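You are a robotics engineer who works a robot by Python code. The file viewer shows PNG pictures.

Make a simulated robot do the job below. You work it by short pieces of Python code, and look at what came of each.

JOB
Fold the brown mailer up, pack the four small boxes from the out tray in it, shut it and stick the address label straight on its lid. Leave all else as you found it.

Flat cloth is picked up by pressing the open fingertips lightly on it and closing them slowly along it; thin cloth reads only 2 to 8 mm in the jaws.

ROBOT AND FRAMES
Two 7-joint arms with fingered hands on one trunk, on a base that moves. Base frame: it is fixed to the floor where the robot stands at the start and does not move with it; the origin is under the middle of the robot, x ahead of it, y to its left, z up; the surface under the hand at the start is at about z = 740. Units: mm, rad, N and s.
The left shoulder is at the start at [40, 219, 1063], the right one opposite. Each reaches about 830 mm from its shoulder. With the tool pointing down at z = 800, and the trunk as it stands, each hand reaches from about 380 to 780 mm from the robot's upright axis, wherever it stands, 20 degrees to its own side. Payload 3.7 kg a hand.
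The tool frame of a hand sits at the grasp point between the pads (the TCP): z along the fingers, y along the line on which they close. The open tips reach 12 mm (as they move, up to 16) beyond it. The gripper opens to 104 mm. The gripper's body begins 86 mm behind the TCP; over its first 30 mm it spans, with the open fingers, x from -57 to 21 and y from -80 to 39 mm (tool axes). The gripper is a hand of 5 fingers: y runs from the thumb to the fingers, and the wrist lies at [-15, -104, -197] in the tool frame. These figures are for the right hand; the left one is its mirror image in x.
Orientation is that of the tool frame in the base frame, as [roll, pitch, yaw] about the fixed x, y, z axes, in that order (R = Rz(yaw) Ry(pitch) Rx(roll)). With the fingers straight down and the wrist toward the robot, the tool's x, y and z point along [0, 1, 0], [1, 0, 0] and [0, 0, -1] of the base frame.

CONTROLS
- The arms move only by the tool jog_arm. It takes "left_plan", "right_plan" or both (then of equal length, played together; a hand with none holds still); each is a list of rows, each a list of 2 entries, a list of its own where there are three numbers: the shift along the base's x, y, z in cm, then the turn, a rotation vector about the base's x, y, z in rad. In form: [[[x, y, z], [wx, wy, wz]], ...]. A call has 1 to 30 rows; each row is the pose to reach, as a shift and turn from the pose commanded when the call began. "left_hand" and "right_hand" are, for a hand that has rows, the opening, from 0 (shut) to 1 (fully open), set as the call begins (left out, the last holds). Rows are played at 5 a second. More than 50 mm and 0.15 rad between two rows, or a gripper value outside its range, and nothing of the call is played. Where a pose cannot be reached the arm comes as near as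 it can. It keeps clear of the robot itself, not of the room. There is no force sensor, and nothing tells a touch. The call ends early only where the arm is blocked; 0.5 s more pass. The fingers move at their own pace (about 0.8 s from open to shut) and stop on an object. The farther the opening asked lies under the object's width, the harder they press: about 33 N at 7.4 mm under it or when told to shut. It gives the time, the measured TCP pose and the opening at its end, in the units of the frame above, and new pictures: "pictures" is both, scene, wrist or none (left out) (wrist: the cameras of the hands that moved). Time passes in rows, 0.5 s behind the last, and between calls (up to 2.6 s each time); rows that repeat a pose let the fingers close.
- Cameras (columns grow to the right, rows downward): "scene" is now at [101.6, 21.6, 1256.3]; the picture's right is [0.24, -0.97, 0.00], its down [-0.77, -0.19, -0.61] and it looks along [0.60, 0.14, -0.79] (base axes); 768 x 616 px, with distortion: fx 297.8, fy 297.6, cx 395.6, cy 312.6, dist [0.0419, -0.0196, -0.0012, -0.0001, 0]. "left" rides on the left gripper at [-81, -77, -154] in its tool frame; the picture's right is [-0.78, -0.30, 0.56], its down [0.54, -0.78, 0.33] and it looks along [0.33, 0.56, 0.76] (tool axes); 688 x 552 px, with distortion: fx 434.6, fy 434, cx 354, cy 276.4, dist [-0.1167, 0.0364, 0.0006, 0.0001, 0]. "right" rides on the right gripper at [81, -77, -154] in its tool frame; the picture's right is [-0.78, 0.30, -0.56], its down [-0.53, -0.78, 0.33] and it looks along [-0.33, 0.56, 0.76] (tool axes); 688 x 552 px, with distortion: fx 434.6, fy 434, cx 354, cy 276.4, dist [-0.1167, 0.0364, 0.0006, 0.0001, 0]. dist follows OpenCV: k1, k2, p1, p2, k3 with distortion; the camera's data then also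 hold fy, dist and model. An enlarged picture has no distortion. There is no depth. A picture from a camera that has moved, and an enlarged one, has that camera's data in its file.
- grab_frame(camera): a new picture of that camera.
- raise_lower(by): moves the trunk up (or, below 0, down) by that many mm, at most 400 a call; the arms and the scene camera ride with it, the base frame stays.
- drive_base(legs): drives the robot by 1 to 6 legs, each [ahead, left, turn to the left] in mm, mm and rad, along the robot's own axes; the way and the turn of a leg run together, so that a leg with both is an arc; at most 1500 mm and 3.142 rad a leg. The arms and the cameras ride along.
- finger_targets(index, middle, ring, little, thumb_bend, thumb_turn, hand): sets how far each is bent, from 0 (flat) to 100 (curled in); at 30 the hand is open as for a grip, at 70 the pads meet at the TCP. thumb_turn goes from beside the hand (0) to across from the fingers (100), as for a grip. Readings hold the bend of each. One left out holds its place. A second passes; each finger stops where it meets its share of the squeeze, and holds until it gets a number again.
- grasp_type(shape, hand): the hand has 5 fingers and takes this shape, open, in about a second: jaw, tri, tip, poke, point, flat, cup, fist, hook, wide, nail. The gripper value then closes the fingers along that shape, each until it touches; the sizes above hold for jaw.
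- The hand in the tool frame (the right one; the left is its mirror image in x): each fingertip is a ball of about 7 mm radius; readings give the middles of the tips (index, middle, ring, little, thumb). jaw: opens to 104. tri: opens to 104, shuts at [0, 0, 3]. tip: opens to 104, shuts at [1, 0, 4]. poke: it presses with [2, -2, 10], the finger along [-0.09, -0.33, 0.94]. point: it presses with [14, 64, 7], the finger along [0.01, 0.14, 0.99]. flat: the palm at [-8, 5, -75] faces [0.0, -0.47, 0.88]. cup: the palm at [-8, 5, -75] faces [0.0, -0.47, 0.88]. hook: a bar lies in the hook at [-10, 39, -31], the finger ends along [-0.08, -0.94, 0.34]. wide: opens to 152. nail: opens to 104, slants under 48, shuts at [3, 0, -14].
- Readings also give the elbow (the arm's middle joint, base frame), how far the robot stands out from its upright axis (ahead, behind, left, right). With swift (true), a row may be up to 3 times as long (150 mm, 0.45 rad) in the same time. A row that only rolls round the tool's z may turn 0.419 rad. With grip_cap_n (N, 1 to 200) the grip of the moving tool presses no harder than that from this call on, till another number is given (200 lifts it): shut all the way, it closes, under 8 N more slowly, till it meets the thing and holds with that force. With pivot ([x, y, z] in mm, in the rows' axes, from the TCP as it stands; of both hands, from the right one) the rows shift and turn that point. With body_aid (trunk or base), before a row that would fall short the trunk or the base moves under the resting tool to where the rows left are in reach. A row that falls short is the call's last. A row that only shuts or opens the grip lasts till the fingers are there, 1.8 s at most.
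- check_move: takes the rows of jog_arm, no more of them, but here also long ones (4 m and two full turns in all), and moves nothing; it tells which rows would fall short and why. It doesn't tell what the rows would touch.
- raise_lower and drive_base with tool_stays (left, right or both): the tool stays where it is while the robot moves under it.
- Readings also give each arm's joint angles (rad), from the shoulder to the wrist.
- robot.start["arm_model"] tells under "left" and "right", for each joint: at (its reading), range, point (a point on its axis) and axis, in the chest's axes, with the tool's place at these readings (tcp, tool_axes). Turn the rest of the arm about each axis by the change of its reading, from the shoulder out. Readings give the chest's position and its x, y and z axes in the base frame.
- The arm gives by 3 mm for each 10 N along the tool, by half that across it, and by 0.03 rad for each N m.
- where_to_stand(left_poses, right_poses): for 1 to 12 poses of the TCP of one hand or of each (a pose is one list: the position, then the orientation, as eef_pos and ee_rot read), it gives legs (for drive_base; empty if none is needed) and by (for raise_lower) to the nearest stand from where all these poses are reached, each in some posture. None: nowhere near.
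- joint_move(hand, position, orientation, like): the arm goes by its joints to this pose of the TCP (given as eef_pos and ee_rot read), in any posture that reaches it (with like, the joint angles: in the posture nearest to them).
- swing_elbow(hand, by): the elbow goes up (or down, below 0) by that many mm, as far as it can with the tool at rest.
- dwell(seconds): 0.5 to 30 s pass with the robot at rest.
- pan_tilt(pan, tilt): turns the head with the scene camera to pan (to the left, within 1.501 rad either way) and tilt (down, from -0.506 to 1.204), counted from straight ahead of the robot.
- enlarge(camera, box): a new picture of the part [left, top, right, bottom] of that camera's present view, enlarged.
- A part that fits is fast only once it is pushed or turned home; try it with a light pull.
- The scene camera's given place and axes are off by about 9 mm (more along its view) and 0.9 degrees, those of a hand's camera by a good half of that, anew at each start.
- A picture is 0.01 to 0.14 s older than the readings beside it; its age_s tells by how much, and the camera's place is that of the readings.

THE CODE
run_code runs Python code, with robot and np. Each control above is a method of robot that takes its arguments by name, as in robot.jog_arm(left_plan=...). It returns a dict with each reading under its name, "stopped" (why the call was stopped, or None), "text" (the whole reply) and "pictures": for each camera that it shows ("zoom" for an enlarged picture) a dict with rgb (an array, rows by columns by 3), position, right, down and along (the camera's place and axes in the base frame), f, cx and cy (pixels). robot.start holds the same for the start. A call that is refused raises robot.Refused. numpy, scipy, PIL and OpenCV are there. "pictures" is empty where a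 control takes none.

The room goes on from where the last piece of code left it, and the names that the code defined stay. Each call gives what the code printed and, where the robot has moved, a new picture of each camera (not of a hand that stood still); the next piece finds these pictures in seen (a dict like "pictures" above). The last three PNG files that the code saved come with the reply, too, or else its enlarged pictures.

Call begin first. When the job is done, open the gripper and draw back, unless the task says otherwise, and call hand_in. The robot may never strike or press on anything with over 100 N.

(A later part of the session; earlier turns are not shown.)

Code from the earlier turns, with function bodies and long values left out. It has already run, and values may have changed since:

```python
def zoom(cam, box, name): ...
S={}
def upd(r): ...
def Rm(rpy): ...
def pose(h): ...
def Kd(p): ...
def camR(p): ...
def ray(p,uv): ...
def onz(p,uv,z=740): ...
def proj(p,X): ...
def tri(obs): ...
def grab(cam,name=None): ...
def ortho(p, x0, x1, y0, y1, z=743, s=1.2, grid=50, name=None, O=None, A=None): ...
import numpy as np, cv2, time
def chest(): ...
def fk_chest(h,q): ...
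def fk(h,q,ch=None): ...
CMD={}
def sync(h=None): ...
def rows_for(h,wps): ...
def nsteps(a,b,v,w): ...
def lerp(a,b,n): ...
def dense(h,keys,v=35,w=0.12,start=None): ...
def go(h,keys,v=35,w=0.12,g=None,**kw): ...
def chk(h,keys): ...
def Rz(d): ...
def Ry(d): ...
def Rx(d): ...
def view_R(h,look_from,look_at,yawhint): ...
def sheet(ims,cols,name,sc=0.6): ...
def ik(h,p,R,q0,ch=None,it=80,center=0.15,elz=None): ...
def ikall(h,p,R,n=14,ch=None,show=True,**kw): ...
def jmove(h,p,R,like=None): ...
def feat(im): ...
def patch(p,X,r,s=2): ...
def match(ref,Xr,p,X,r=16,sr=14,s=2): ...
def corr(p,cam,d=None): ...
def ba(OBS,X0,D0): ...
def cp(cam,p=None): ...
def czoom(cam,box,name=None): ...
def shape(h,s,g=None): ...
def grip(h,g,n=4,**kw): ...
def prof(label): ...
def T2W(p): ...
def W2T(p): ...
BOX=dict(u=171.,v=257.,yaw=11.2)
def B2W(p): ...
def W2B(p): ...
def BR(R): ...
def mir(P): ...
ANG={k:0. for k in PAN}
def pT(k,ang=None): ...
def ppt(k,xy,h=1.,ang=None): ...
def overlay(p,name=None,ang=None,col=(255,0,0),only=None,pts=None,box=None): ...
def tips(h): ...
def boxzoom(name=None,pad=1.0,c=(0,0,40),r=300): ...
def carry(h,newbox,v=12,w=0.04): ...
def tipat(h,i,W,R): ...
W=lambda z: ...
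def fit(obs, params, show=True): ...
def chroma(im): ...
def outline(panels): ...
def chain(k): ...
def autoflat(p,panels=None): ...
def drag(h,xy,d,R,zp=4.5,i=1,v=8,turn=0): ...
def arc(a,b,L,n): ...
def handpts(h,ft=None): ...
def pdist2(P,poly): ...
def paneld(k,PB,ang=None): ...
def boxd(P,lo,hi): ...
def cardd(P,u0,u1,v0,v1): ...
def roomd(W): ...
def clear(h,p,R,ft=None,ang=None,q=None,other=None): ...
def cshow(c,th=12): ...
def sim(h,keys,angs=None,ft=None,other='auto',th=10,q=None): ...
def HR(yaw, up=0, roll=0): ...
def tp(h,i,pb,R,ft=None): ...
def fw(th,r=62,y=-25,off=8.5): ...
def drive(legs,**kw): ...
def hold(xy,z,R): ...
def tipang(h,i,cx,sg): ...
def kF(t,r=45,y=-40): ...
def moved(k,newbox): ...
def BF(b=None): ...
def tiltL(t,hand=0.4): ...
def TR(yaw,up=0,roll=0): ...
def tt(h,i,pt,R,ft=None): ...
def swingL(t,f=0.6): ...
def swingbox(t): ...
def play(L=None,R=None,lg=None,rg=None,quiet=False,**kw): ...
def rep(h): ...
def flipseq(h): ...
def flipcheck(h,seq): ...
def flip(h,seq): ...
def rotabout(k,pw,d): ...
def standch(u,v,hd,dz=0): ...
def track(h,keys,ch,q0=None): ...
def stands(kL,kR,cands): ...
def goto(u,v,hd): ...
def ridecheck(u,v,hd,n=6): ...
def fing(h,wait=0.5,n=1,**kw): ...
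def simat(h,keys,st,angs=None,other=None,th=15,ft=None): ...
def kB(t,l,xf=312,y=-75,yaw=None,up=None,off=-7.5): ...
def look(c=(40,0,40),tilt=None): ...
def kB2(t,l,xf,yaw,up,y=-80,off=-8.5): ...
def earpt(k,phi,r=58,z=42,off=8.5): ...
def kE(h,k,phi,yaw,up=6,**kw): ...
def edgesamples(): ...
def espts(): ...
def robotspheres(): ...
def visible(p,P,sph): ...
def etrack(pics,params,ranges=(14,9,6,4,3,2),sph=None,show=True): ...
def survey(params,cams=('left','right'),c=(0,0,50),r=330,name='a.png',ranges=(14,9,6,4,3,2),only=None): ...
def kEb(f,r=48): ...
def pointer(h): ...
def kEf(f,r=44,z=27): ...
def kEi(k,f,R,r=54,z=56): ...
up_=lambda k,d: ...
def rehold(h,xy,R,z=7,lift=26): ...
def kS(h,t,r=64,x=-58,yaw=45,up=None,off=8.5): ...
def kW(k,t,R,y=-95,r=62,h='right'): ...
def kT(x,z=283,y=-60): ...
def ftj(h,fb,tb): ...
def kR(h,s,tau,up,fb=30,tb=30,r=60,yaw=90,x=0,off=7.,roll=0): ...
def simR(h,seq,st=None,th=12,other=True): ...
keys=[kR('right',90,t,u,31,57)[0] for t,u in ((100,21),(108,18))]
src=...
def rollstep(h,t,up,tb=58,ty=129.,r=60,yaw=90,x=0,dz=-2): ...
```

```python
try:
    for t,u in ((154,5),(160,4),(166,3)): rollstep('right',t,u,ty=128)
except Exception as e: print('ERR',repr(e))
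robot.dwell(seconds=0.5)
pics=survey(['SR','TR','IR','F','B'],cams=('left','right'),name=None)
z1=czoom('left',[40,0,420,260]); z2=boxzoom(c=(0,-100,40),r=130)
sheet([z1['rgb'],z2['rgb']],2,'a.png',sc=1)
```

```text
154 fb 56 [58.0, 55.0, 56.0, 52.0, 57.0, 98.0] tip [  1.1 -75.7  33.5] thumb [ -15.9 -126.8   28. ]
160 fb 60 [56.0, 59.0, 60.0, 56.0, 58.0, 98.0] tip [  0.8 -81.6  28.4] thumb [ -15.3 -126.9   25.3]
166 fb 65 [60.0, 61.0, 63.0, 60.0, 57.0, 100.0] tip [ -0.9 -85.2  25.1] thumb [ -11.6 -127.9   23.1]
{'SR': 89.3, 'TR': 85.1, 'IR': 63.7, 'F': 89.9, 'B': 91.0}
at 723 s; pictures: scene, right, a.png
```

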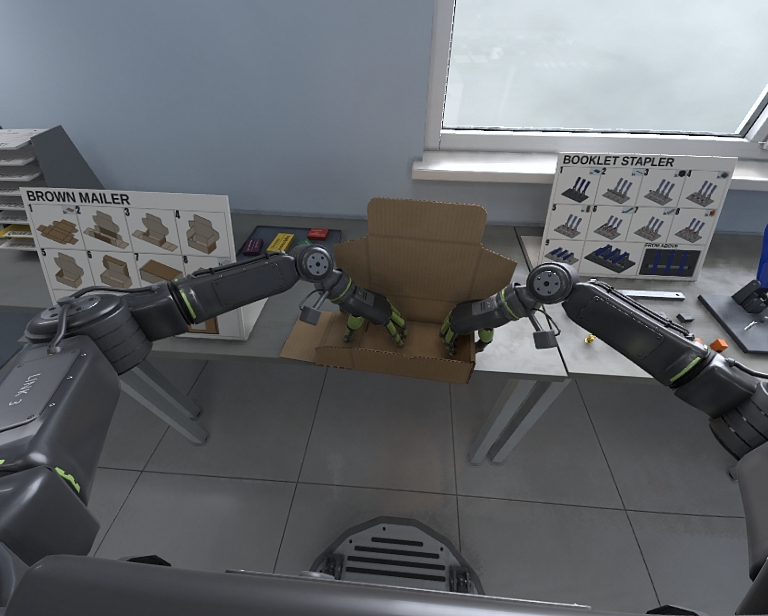

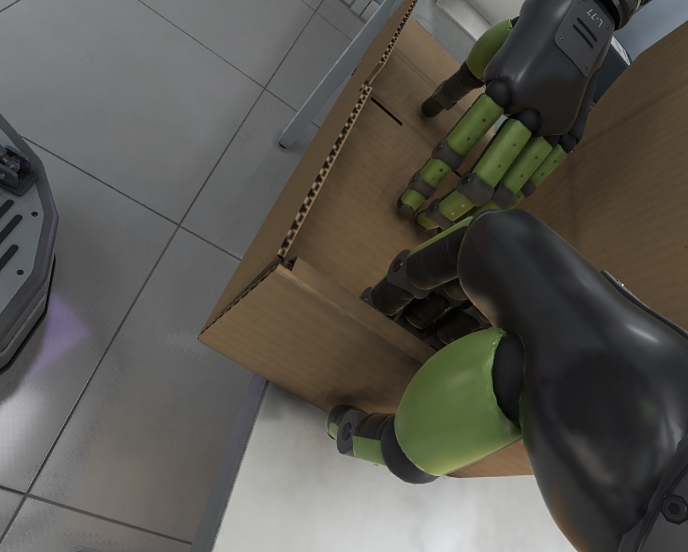

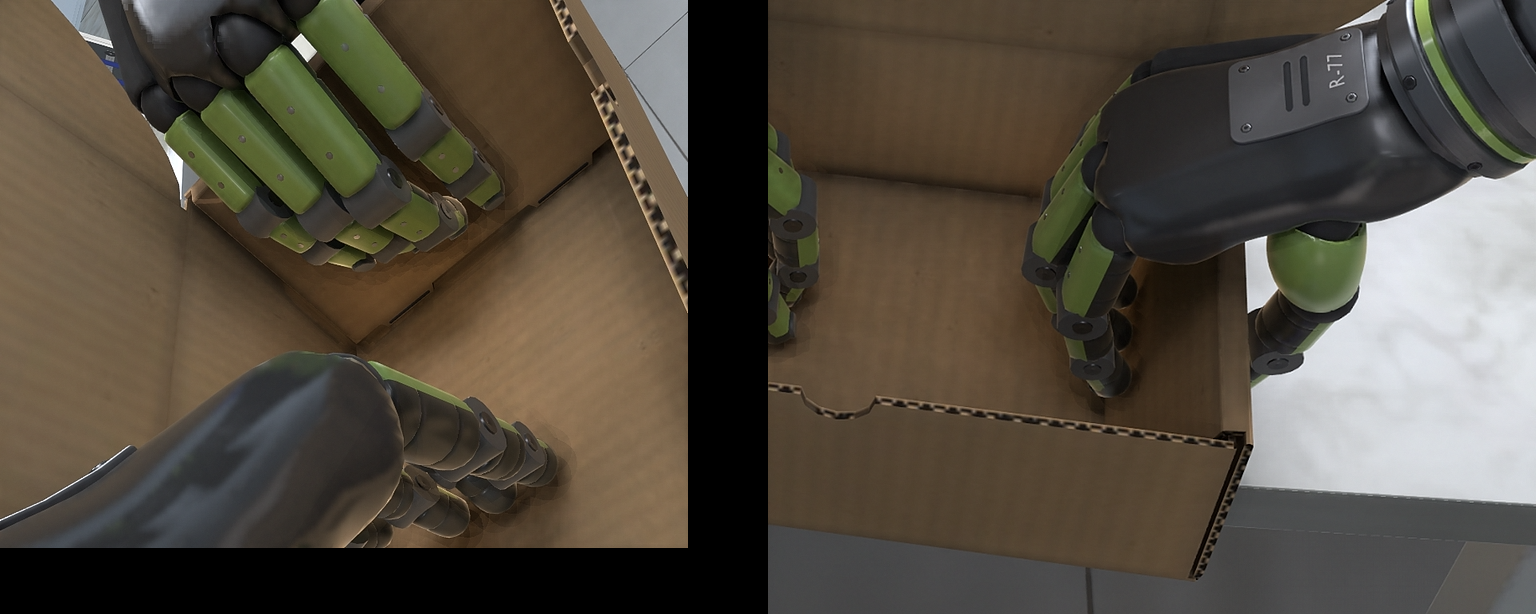

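```python
try:
    for t,u in ((171,2),(176,1),(181,0)): rollstep('right',t,u,ty=127.5)
except Exception as e: print('ERR',repr(e))
upd(robot.dwell(seconds=1.0)); print(W2B(tips('right')).round(1),S['right_bend']); rep('right')
z1=czoom('left',[40,0,420,260]); z2=boxzoom(c=(0,-100,40),r=130)
sheet([z1['rgb'],z2['rgb']],2,'a.png',sc=1)
```

```text
171 fb 69 [65.0, 65.0, 68.0, 65.0, 55.0, 100.0] tip [  2.8 -86.8  23.1] thumb [ -10.2 -125.6   24.8]
176 fb 73 [70.0, 71.0, 71.0, 68.0, 69.0, 100.0] tip [ -0.9 -92.7  24.5] thumb [ -10.7 -126.    21.7]
181 fb 77 [75.0, 75.0, 76.0, 72.0, 42.0, 100.0] tip [  -0.9 -103.    29. ] thumb [  -8.  -146.    21.6]
[[ -18.3 -105.2   28.7]
 [  -1.9 -104.1   29. ]
 [  14.3 -105.1   34.7]
 [  30.3  -93.8   37.7]
 [  -9.1 -143.9   19.8]] [75.0, 75.0, 76.0, 72.0, 50.0, 100.0]
right B [-11.  -99.   23.7] err [-0.   4.6  1.9] rot 0.5 w 26.0 q 1.06 0.69 -1.16 1.59 1.63 -1.15 -0.79
at 730 s; pictures: scene, right, a.png
```

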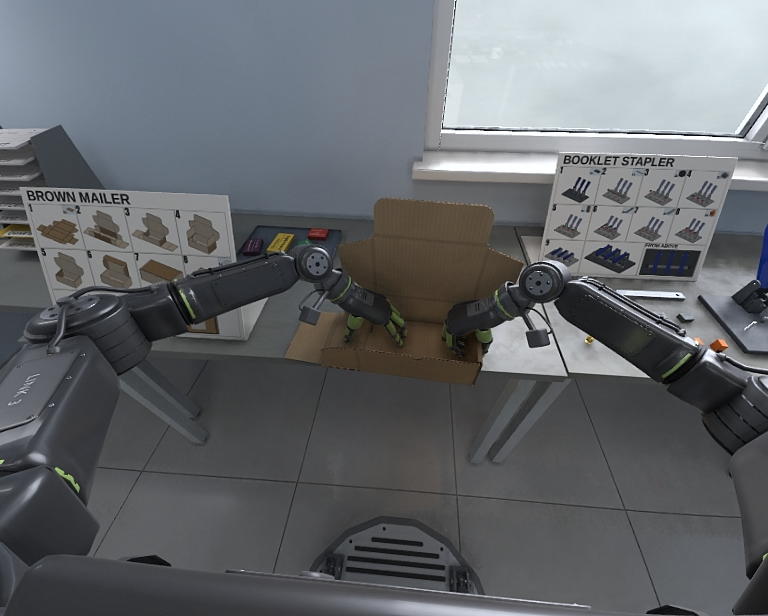

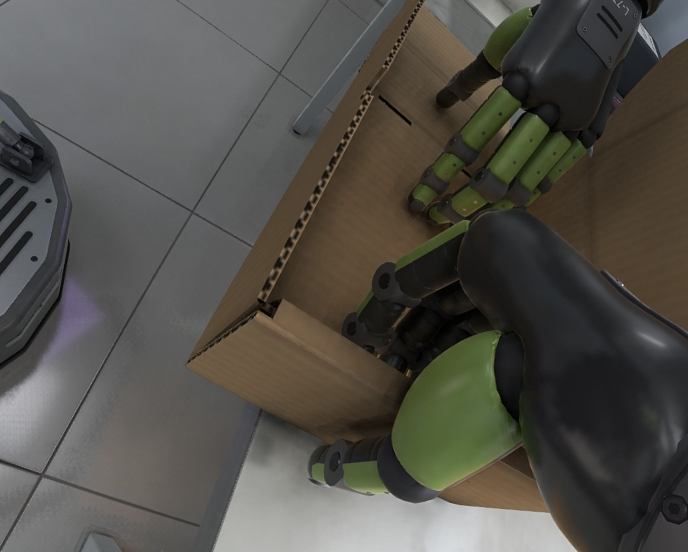

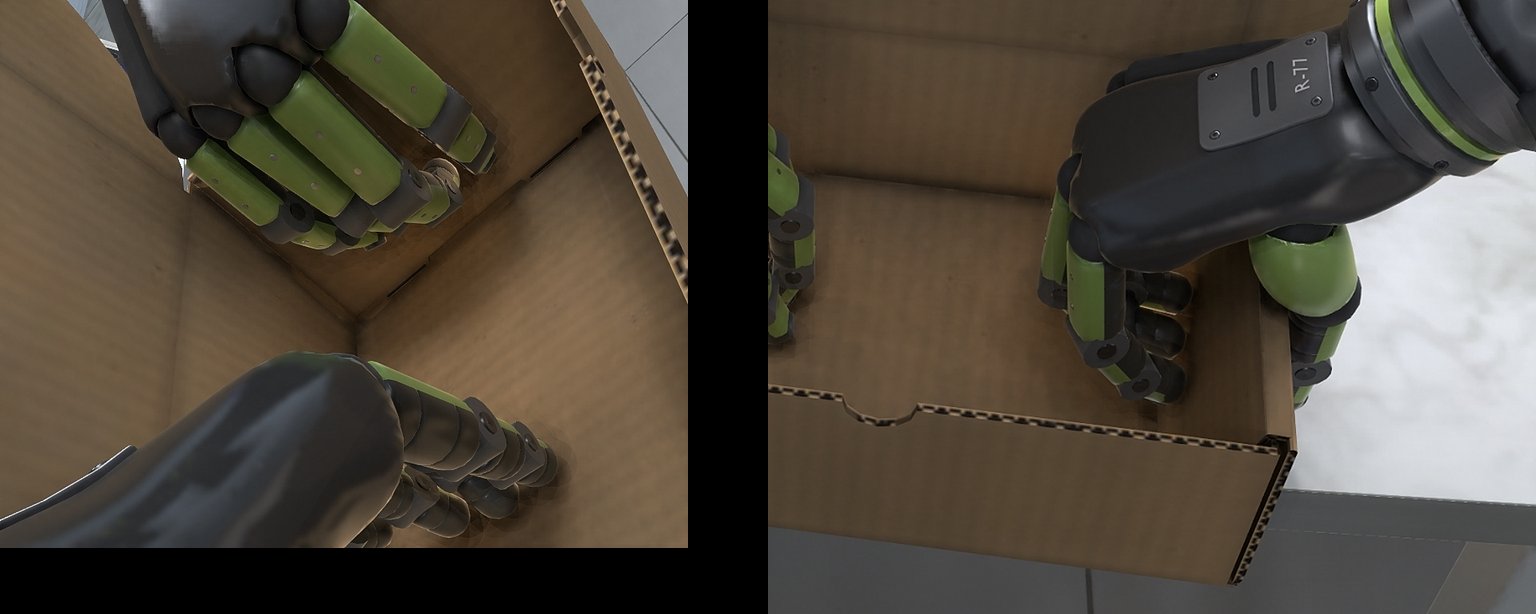

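```python
BOX['v']-=13; BOX['u']-=2; ANG.update(SR=89,TR=83,IR=83)
pics=survey(['u','v','yaw','SR','TR','IR','F','B'],cams=('left','right'),name='b.png')
z1=czoom('left',[220,20,390,190]); z2=czoom('right',[170,260,520,540])
sheet([z1['rgb'],z2['rgb'],overlay(z1,only=['base','IR','TR']),overlay(z2,only=['base','SR','IR','TR','F'])],2,'a.png',sc=1)
print(W2B(tips('right')).round(1),S['right_bend'])
```

```text
{'u': 44.7, 'v': 307.1, 'yaw': -4.2, 'SR': 89.7, 'TR': 91.0, 'IR': 67.7, 'F': 89.9, 'B': 90.9}
[[ -18.   -92.    28.7]
 [  -1.6  -90.9   29. ]
 [  14.6  -92.    34.7]
 [  30.6  -80.7   37.7]
 [  -8.9 -130.8   19.8]] [75.0, 75.0, 76.0, 72.0, 50.0, 100.0]
at 730 s; pictures: b.png, a.png
```

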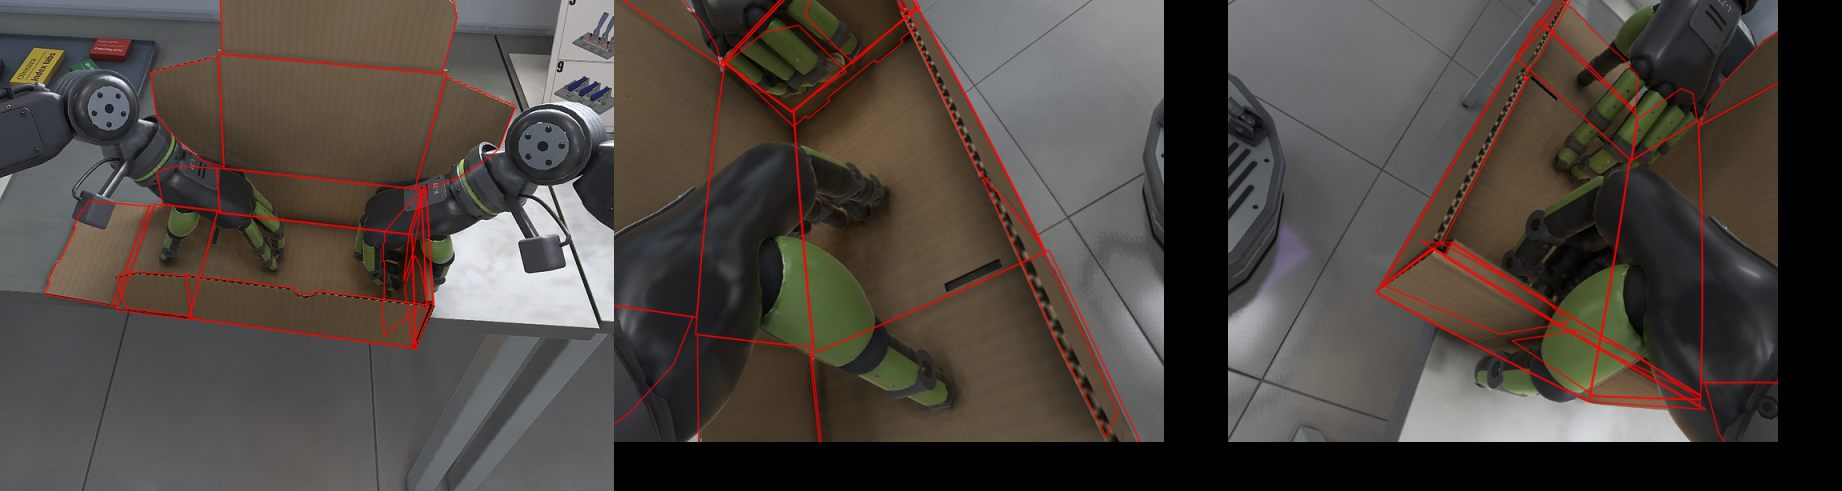

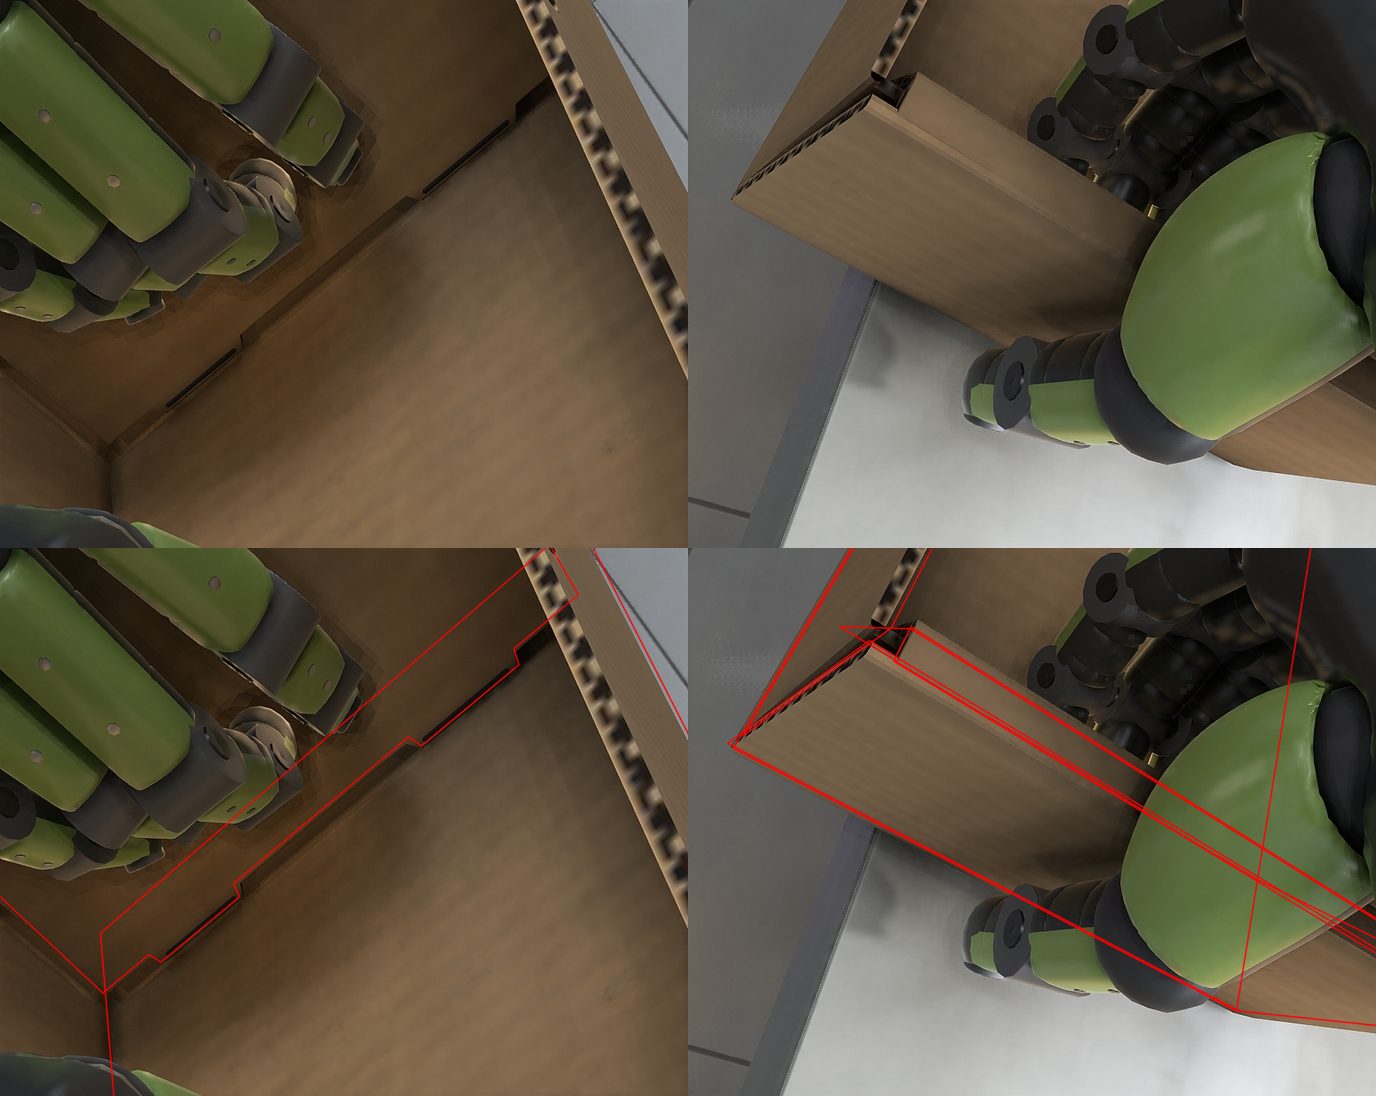

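```python
def st(h='right'):
    print(S[h+'_bend'],'w',S[h+'_grip_width'],W2B(tips(h))[[0,1,2,4]].round(1).tolist(),'tcp',W2B(pose(h)[0]).round(1))
R=HR(90,0)
print(W2B(CMD['right'][0]))
for fb,y,tb in ((69,-98,58),(63,-106,63),(59,-112,66)):
    fing('right',wait=0,index=fb,middle=fb,ring=fb,little=fb-4)
    go('right',[(B2W([-10,y,21]),R)],v=5,quiet=True)
    fing('right',wait=0,thumb_bend=tb); st()
z1=czoom('left',[150,0,400,220]); z2=czoom('right',[170,260,520,540])
sheet([z1['rgb'],z2['rgb']],2,'a.png',sc=1)
```

```text
[-10.7 -90.5  21.8]
[69.0, 69.0, 69.0, 65.0, 58.0, 100.0] w 20.7 [[-20.7, -90.2, 19.2], [0.7, -88.9, 19.3], [13.3, -87.7, 24.0], [-11.0, -124.9, 19.4]] tcp [-11.  -97.2  23.1]
[62.0, 63.0, 63.0, 59.0, 62.0, 100.0] w 21.4 [[-20.6, -90.4, 19.6], [1.2, -91.1, 20.7], [18.4, -89.2, 23.3], [-10.3, -125.4, 21.3]] tcp [  -9.4 -106.7   24.1]
[60.0, 60.0, 60.0, 55.0, 68.0, 100.0] w 21.5 [[-19.0, -90.1, 20.0], [-0.3, -90.5, 19.3], [17.2, -89.8, 22.7], [-9.6, -124.0, 19.1]] tcp [ -10.1 -111.    22.9]
at 740 s; pictures: scene, right, a.png
```

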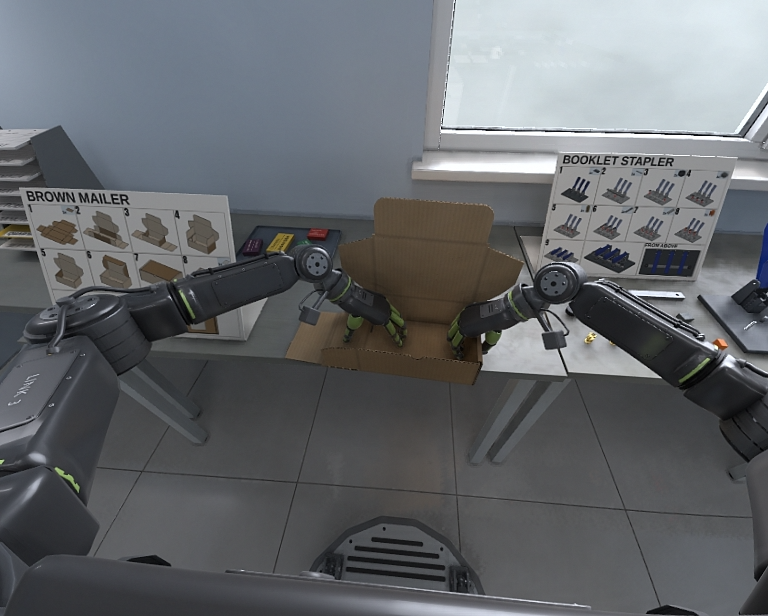

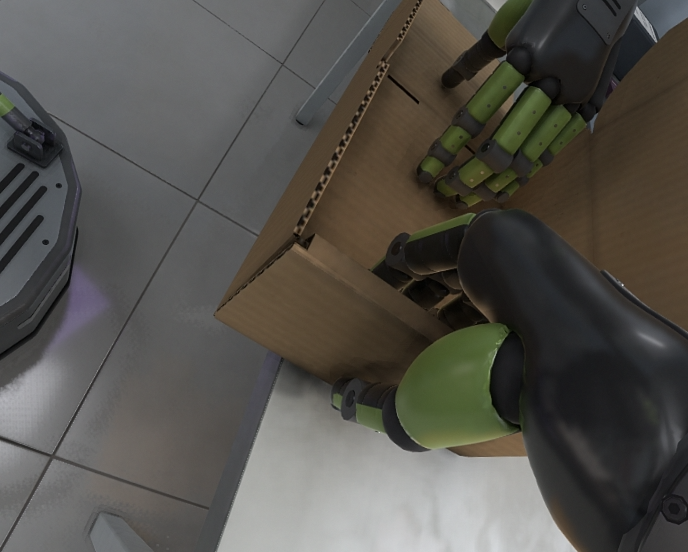

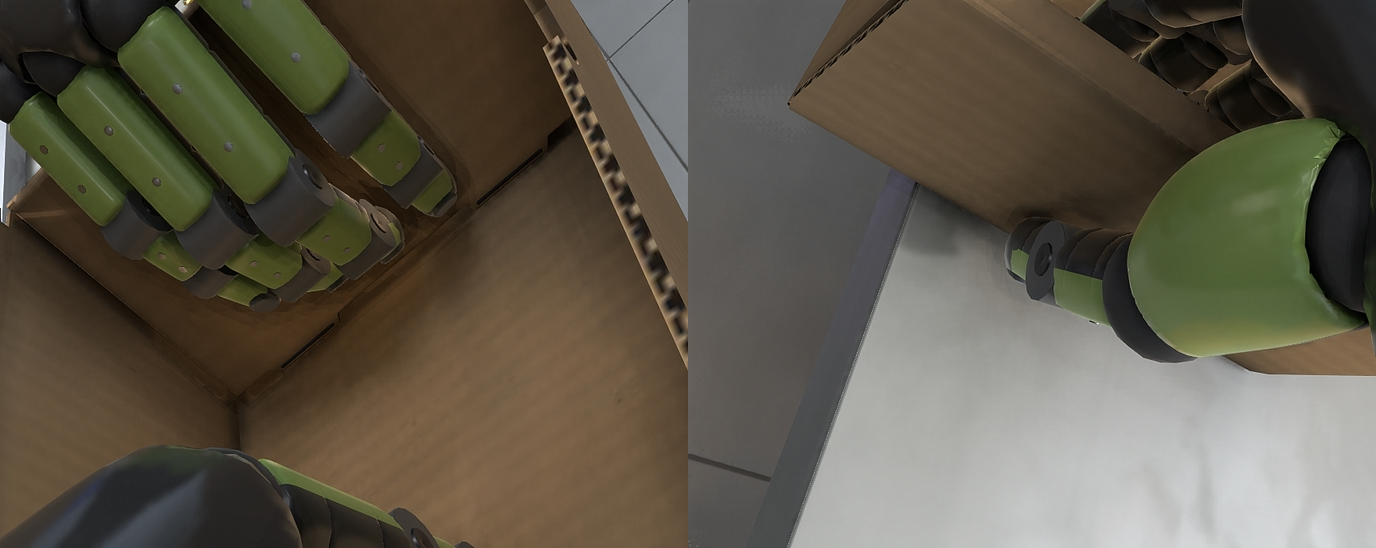

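```python
play(R=[CMD['right']]*8,rg=0.0,grip_cap_n=200); st()
upd(robot.dwell(seconds=1.5)); st()
z1=czoom('left',[150,0,400,220]); z2=czoom('right',[170,200,520,480])
sheet([z1['rgb'],z2['rgb']],2,'a.png',sc=1)
```

```text
right B [ -11.6 -113.1   20.4] err [-1.6 -1.1 -0.6] rot 0.4 w 12.7 q 1.04 0.75 -1.14 1.59 1.65 -1.17 -0.83
[65.0, 64.0, 64.0, 63.0, 72.0, 100.0] w 12.7 [[-18.7, -97.0, 17.2], [-0.4, -97.3, 17.4], [16.9, -98.1, 20.4], [-11.8, -115.0, 19.2]] tcp [ -11.6 -113.1   20.4]
[65.0, 64.0, 64.0, 63.0, 72.0, 100.0] w 12.3 [[-18.7, -97.9, 17.9], [0.8, -96.5, 16.8], [15.7, -97.1, 19.5], [-10.9, -115.9, 19.1]] tcp [ -11.3 -112.8   20.5]
at 743 s; pictures: scene, right, a.png
```

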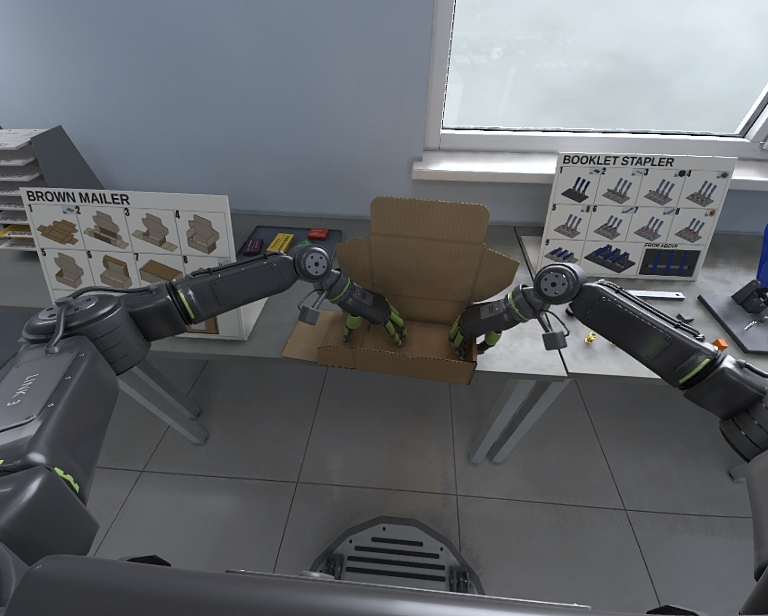

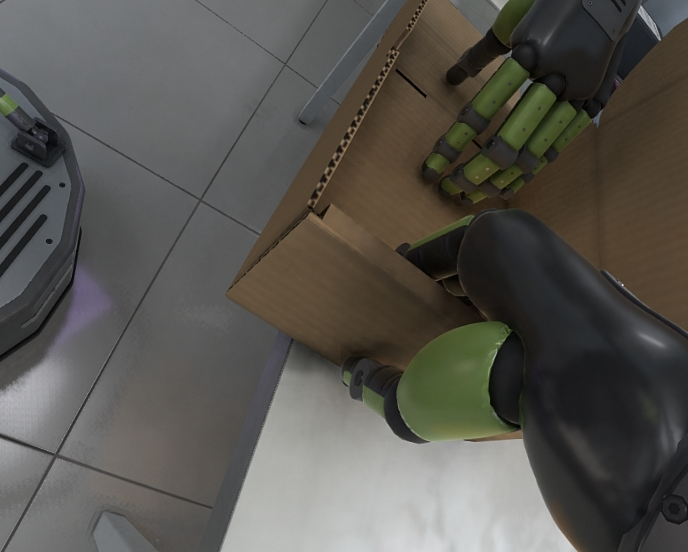

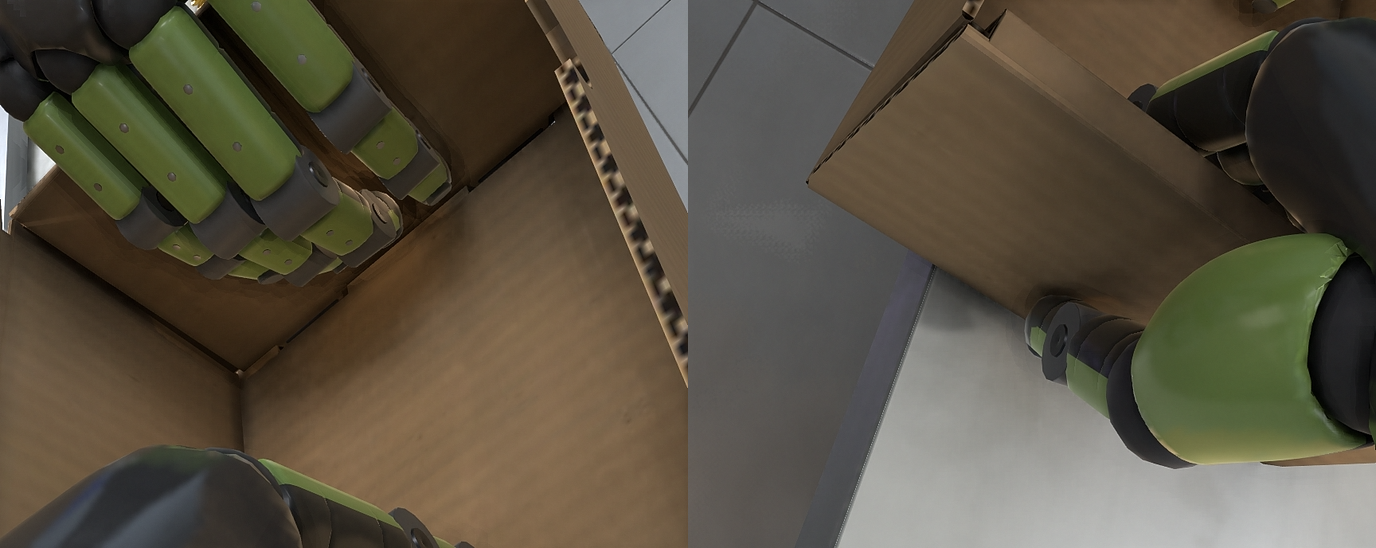

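```python
z0=czoom('left',[230,50,380,170])
play(R=[CMD['right']]*5,rg=0.4); st()
upd(robot.dwell(seconds=1.0))
z1=czoom('left',[230,50,380,170])
BOX['v']+=9; ANG.update(SR=90,TR=90,IR=90,eFR=90,eBR=90)
pics=survey(['u','v','yaw','SR','TR','IR','F','B'],cams=('left','right'),name='b.png')
z2=czoom('right',[200,130,400,290])
sheet([z0['rgb'],z1['rgb'],z2['rgb']],3,'a.png',sc=0.9)
```

```text
right B [ -10.3 -112.    22.3] err [-0.3 -0.   1.3] rot 0.2 w 40.9 q 1.04 0.74 -1.14 1.59 1.65 -1.17 -0.83
[54.0, 54.0, 54.0, 54.0, 54.0, 100.0] w 40.9 [[-16.6, -85.6, 18.6], [0.9, -85.3, 18.3], [16.4, -85.2, 22.9], [-10.7, -140.9, 19.4]] tcp [ -10.3 -112.    22.3]
{'u': 46.9, 'v': 314.7, 'yaw': -4.7, 'SR': 90.2, 'TR': 73.0, 'IR': 96.5, 'F': 89.2, 'B': 90.4}
at 746 s; pictures: scene, right, b.png, a.png
```

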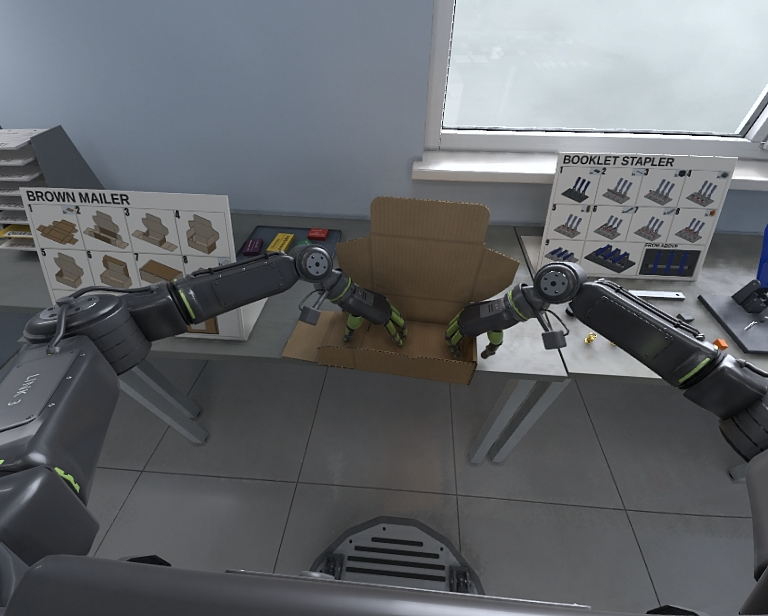

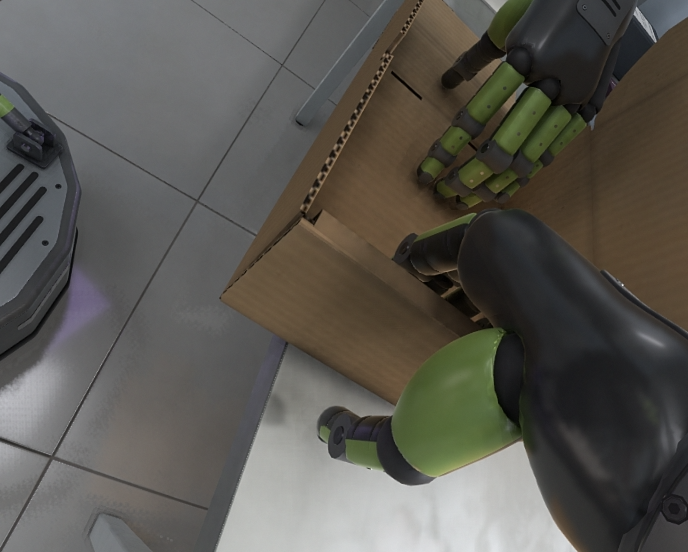

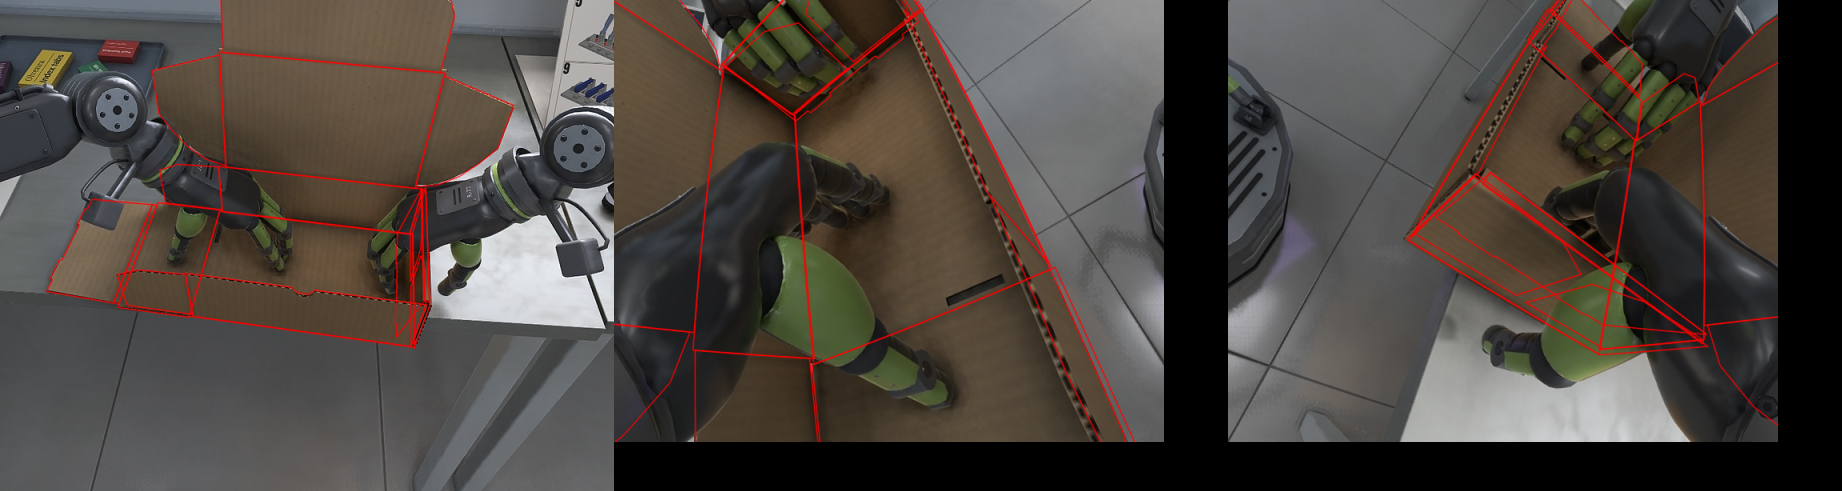

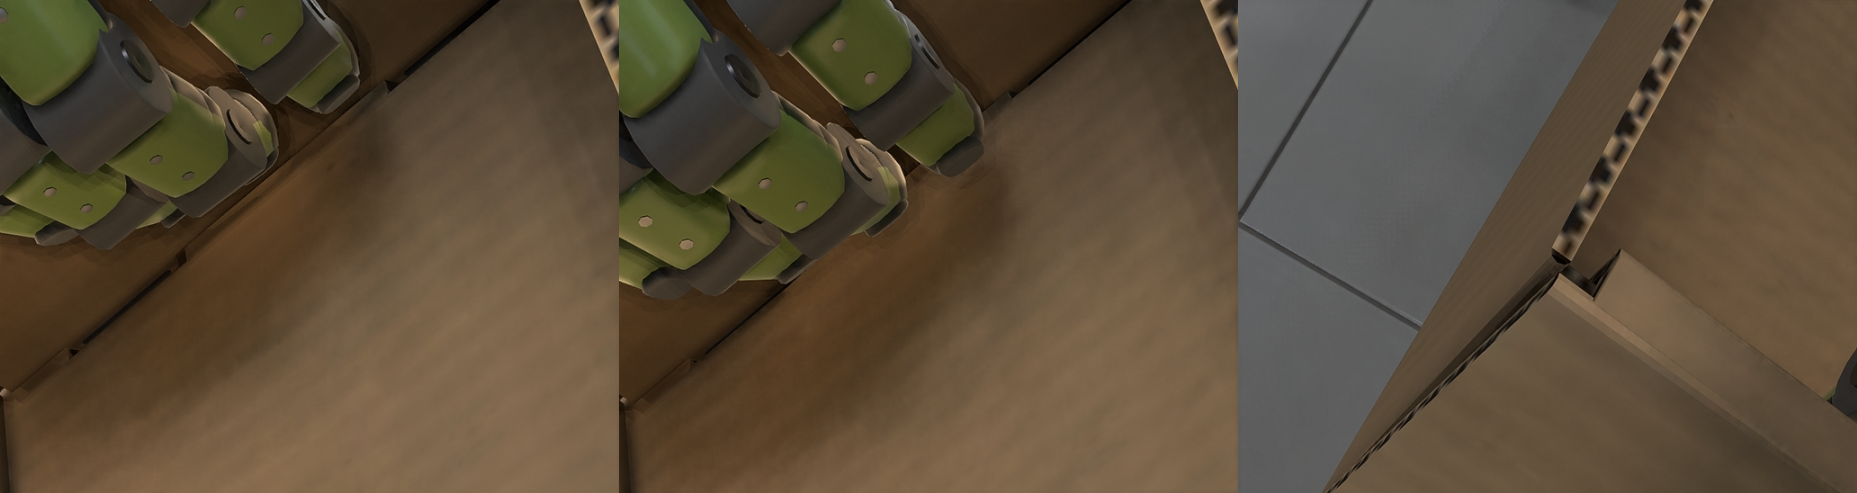

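```python
go('right',[(B2W([-10,-113,60]),HR(90,0)),(B2W([-10,-113,112]),HR(90,0))],v=20)
z1=czoom('left',[150,0,420,215]); z2=czoom('left',[220,100,310,172]); z3=czoom('left',[290,40,380,112])
sheet([z1['rgb'],z2['rgb'],z3['rgb']],3,'a.png',sc=0.9)
```

```text
right B [  -9.5 -112.3  114. ] err [0.5 0.7 2. ] rot 0.2 w 40.9 q 1.22 0.75 -1.10 1.66 1.72 -1.30 -0.68
at 748 s; pictures: scene, right, a.png
```

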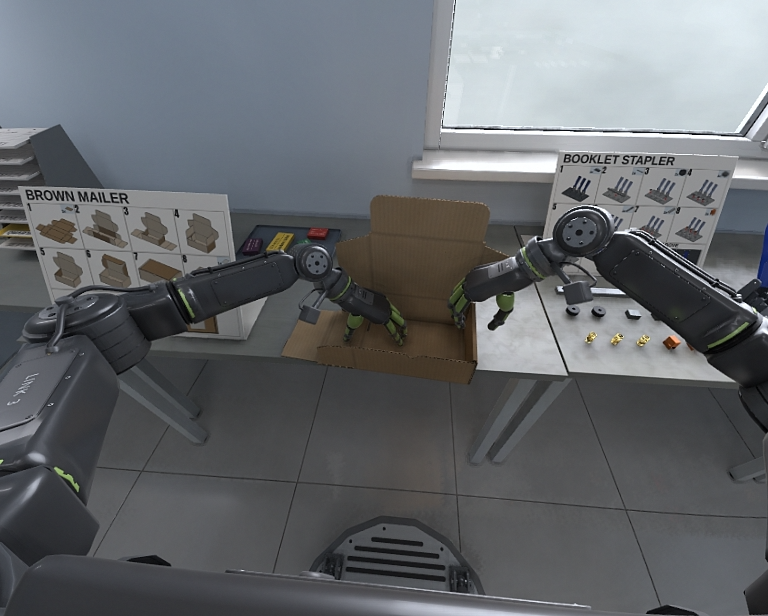

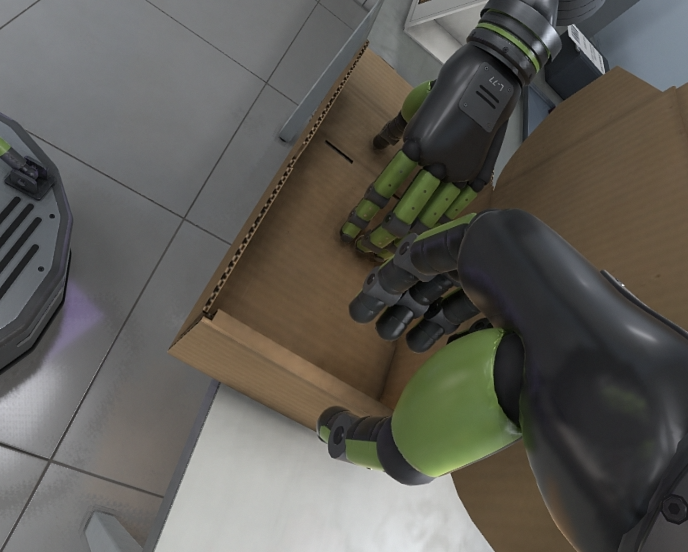

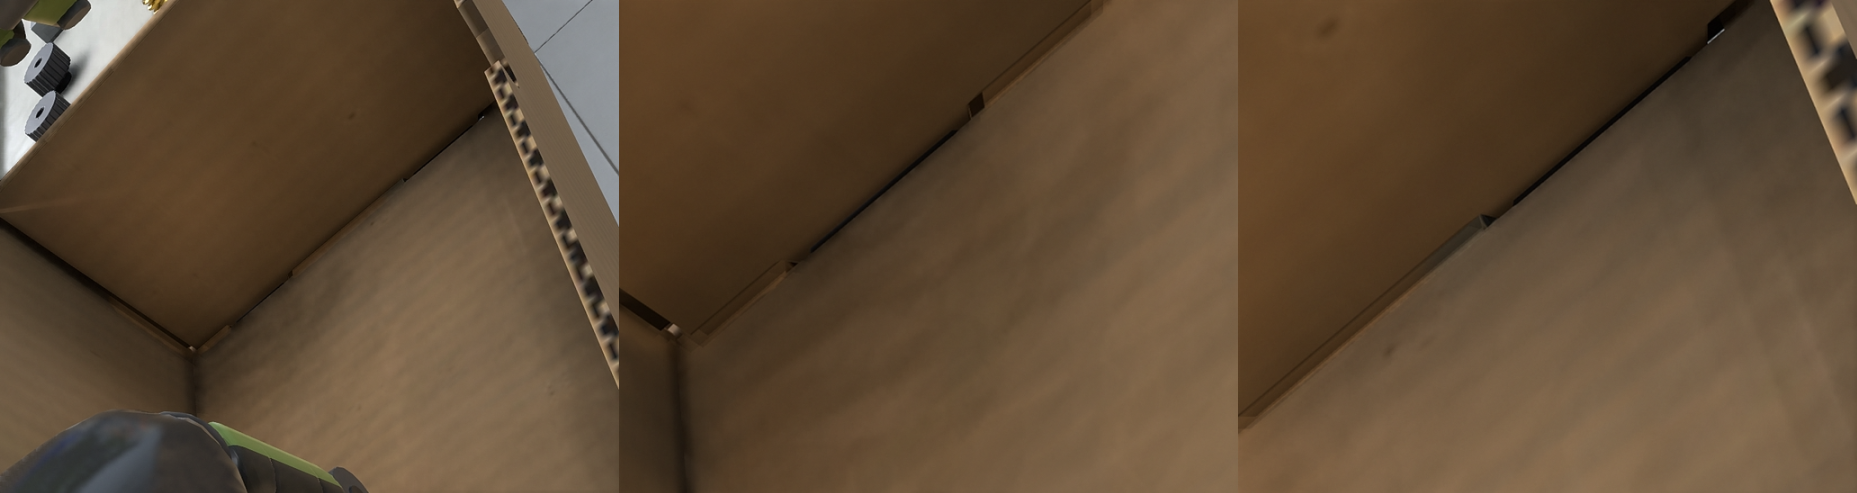

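```python
zf=B2W([0,0,2])[2]
for z,pts,off in ((z2,[(812,251),(955,131)],619),(z3,[(1515,203),(1690,59)],1238)):
    for u,v in pts: print(W2B(onz(z,((u-off)/0.9,v/0.9),zf)).round(1))
p=cp('left'); O,A=BF()
o=ortho(p,-90,90,-135,-75,z=2,s=6,grid=10,name='a.png',O=O,A=A)
```

```text
[[  52.3 -103.7    2. ]]
[[  29.6 -103.8    2. ]]
[[ -27.3 -103.6    2. ]]
[[ -50.  -103.4    2. ]]
at 748 s; pictures: a.png
```

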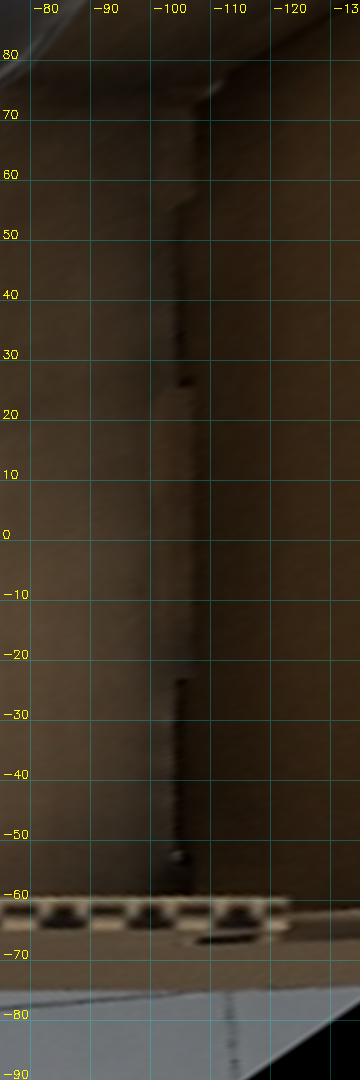

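```python
R=HR(90,0)
go('right',[tp('right',1,(0,-114,100),R)],v=15,quiet=True)
for z in (90,87,84,82):
    go('right',[tp('right',1,(0,-114,z),R,ft=ftj('right',54,54))],v=4); print(z,W2B(tips('right'))[:3].round(1).tolist())
za=czoom('left',[220,100,310,172]); zb=czoom('right',[150,200,450,440])
go('right',[tp('right',1,(0,-114,125),R)],v=15,quiet=True)
zc=czoom('left',[220,100,310,172])
sheet([z2['rgb'],za['rgb'],zc['rgb'],zb['rgb']],2,'a.png',sc=0.9)
```

```text
right B [ -10.9 -140.9   96.2] err [0.1 1.4 2.2] rot 0.2 w 40.9 q 1.16 0.81 -1.09 1.66 1.74 -1.29 -0.76
90 [[-17.2, -114.5, 92.6], [0.3, -114.1, 92.2], [15.8, -114.0, 96.7]]
right B [ -11.2 -139.8   95.1] err [-0.2  2.5  4.1] rot 0.3 w 41.0 q 1.16 0.82 -1.08 1.66 1.74 -1.28 -0.77
87 [[-17.5, -113.4, 91.6], [-0.0, -113.0, 91.3], [15.5, -113.0, 95.9]]
right B [ -11.1 -140.4   95.6] err [-0.1  1.9  7.6] rot 0.6 w 41.9 q 1.15 0.81 -1.08 1.65 1.75 -1.28 -0.78
84 [[-17.5, -114.0, 92.3], [-0.0, -113.6, 92.0], [15.5, -113.5, 96.5]]
right B [ -12.1 -140.1   93.9] err [-1.1  2.2  7.9] rot 0.7 w 42.0 q 1.15 0.82 -1.08 1.66 1.75 -1.28 -0.78
82 [[-18.4, -113.7, 90.6], [-1.7, -112.0, 90.1], [14.6, -113.3, 94.9]]
at 753 s; pictures: scene, right, a.png
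```

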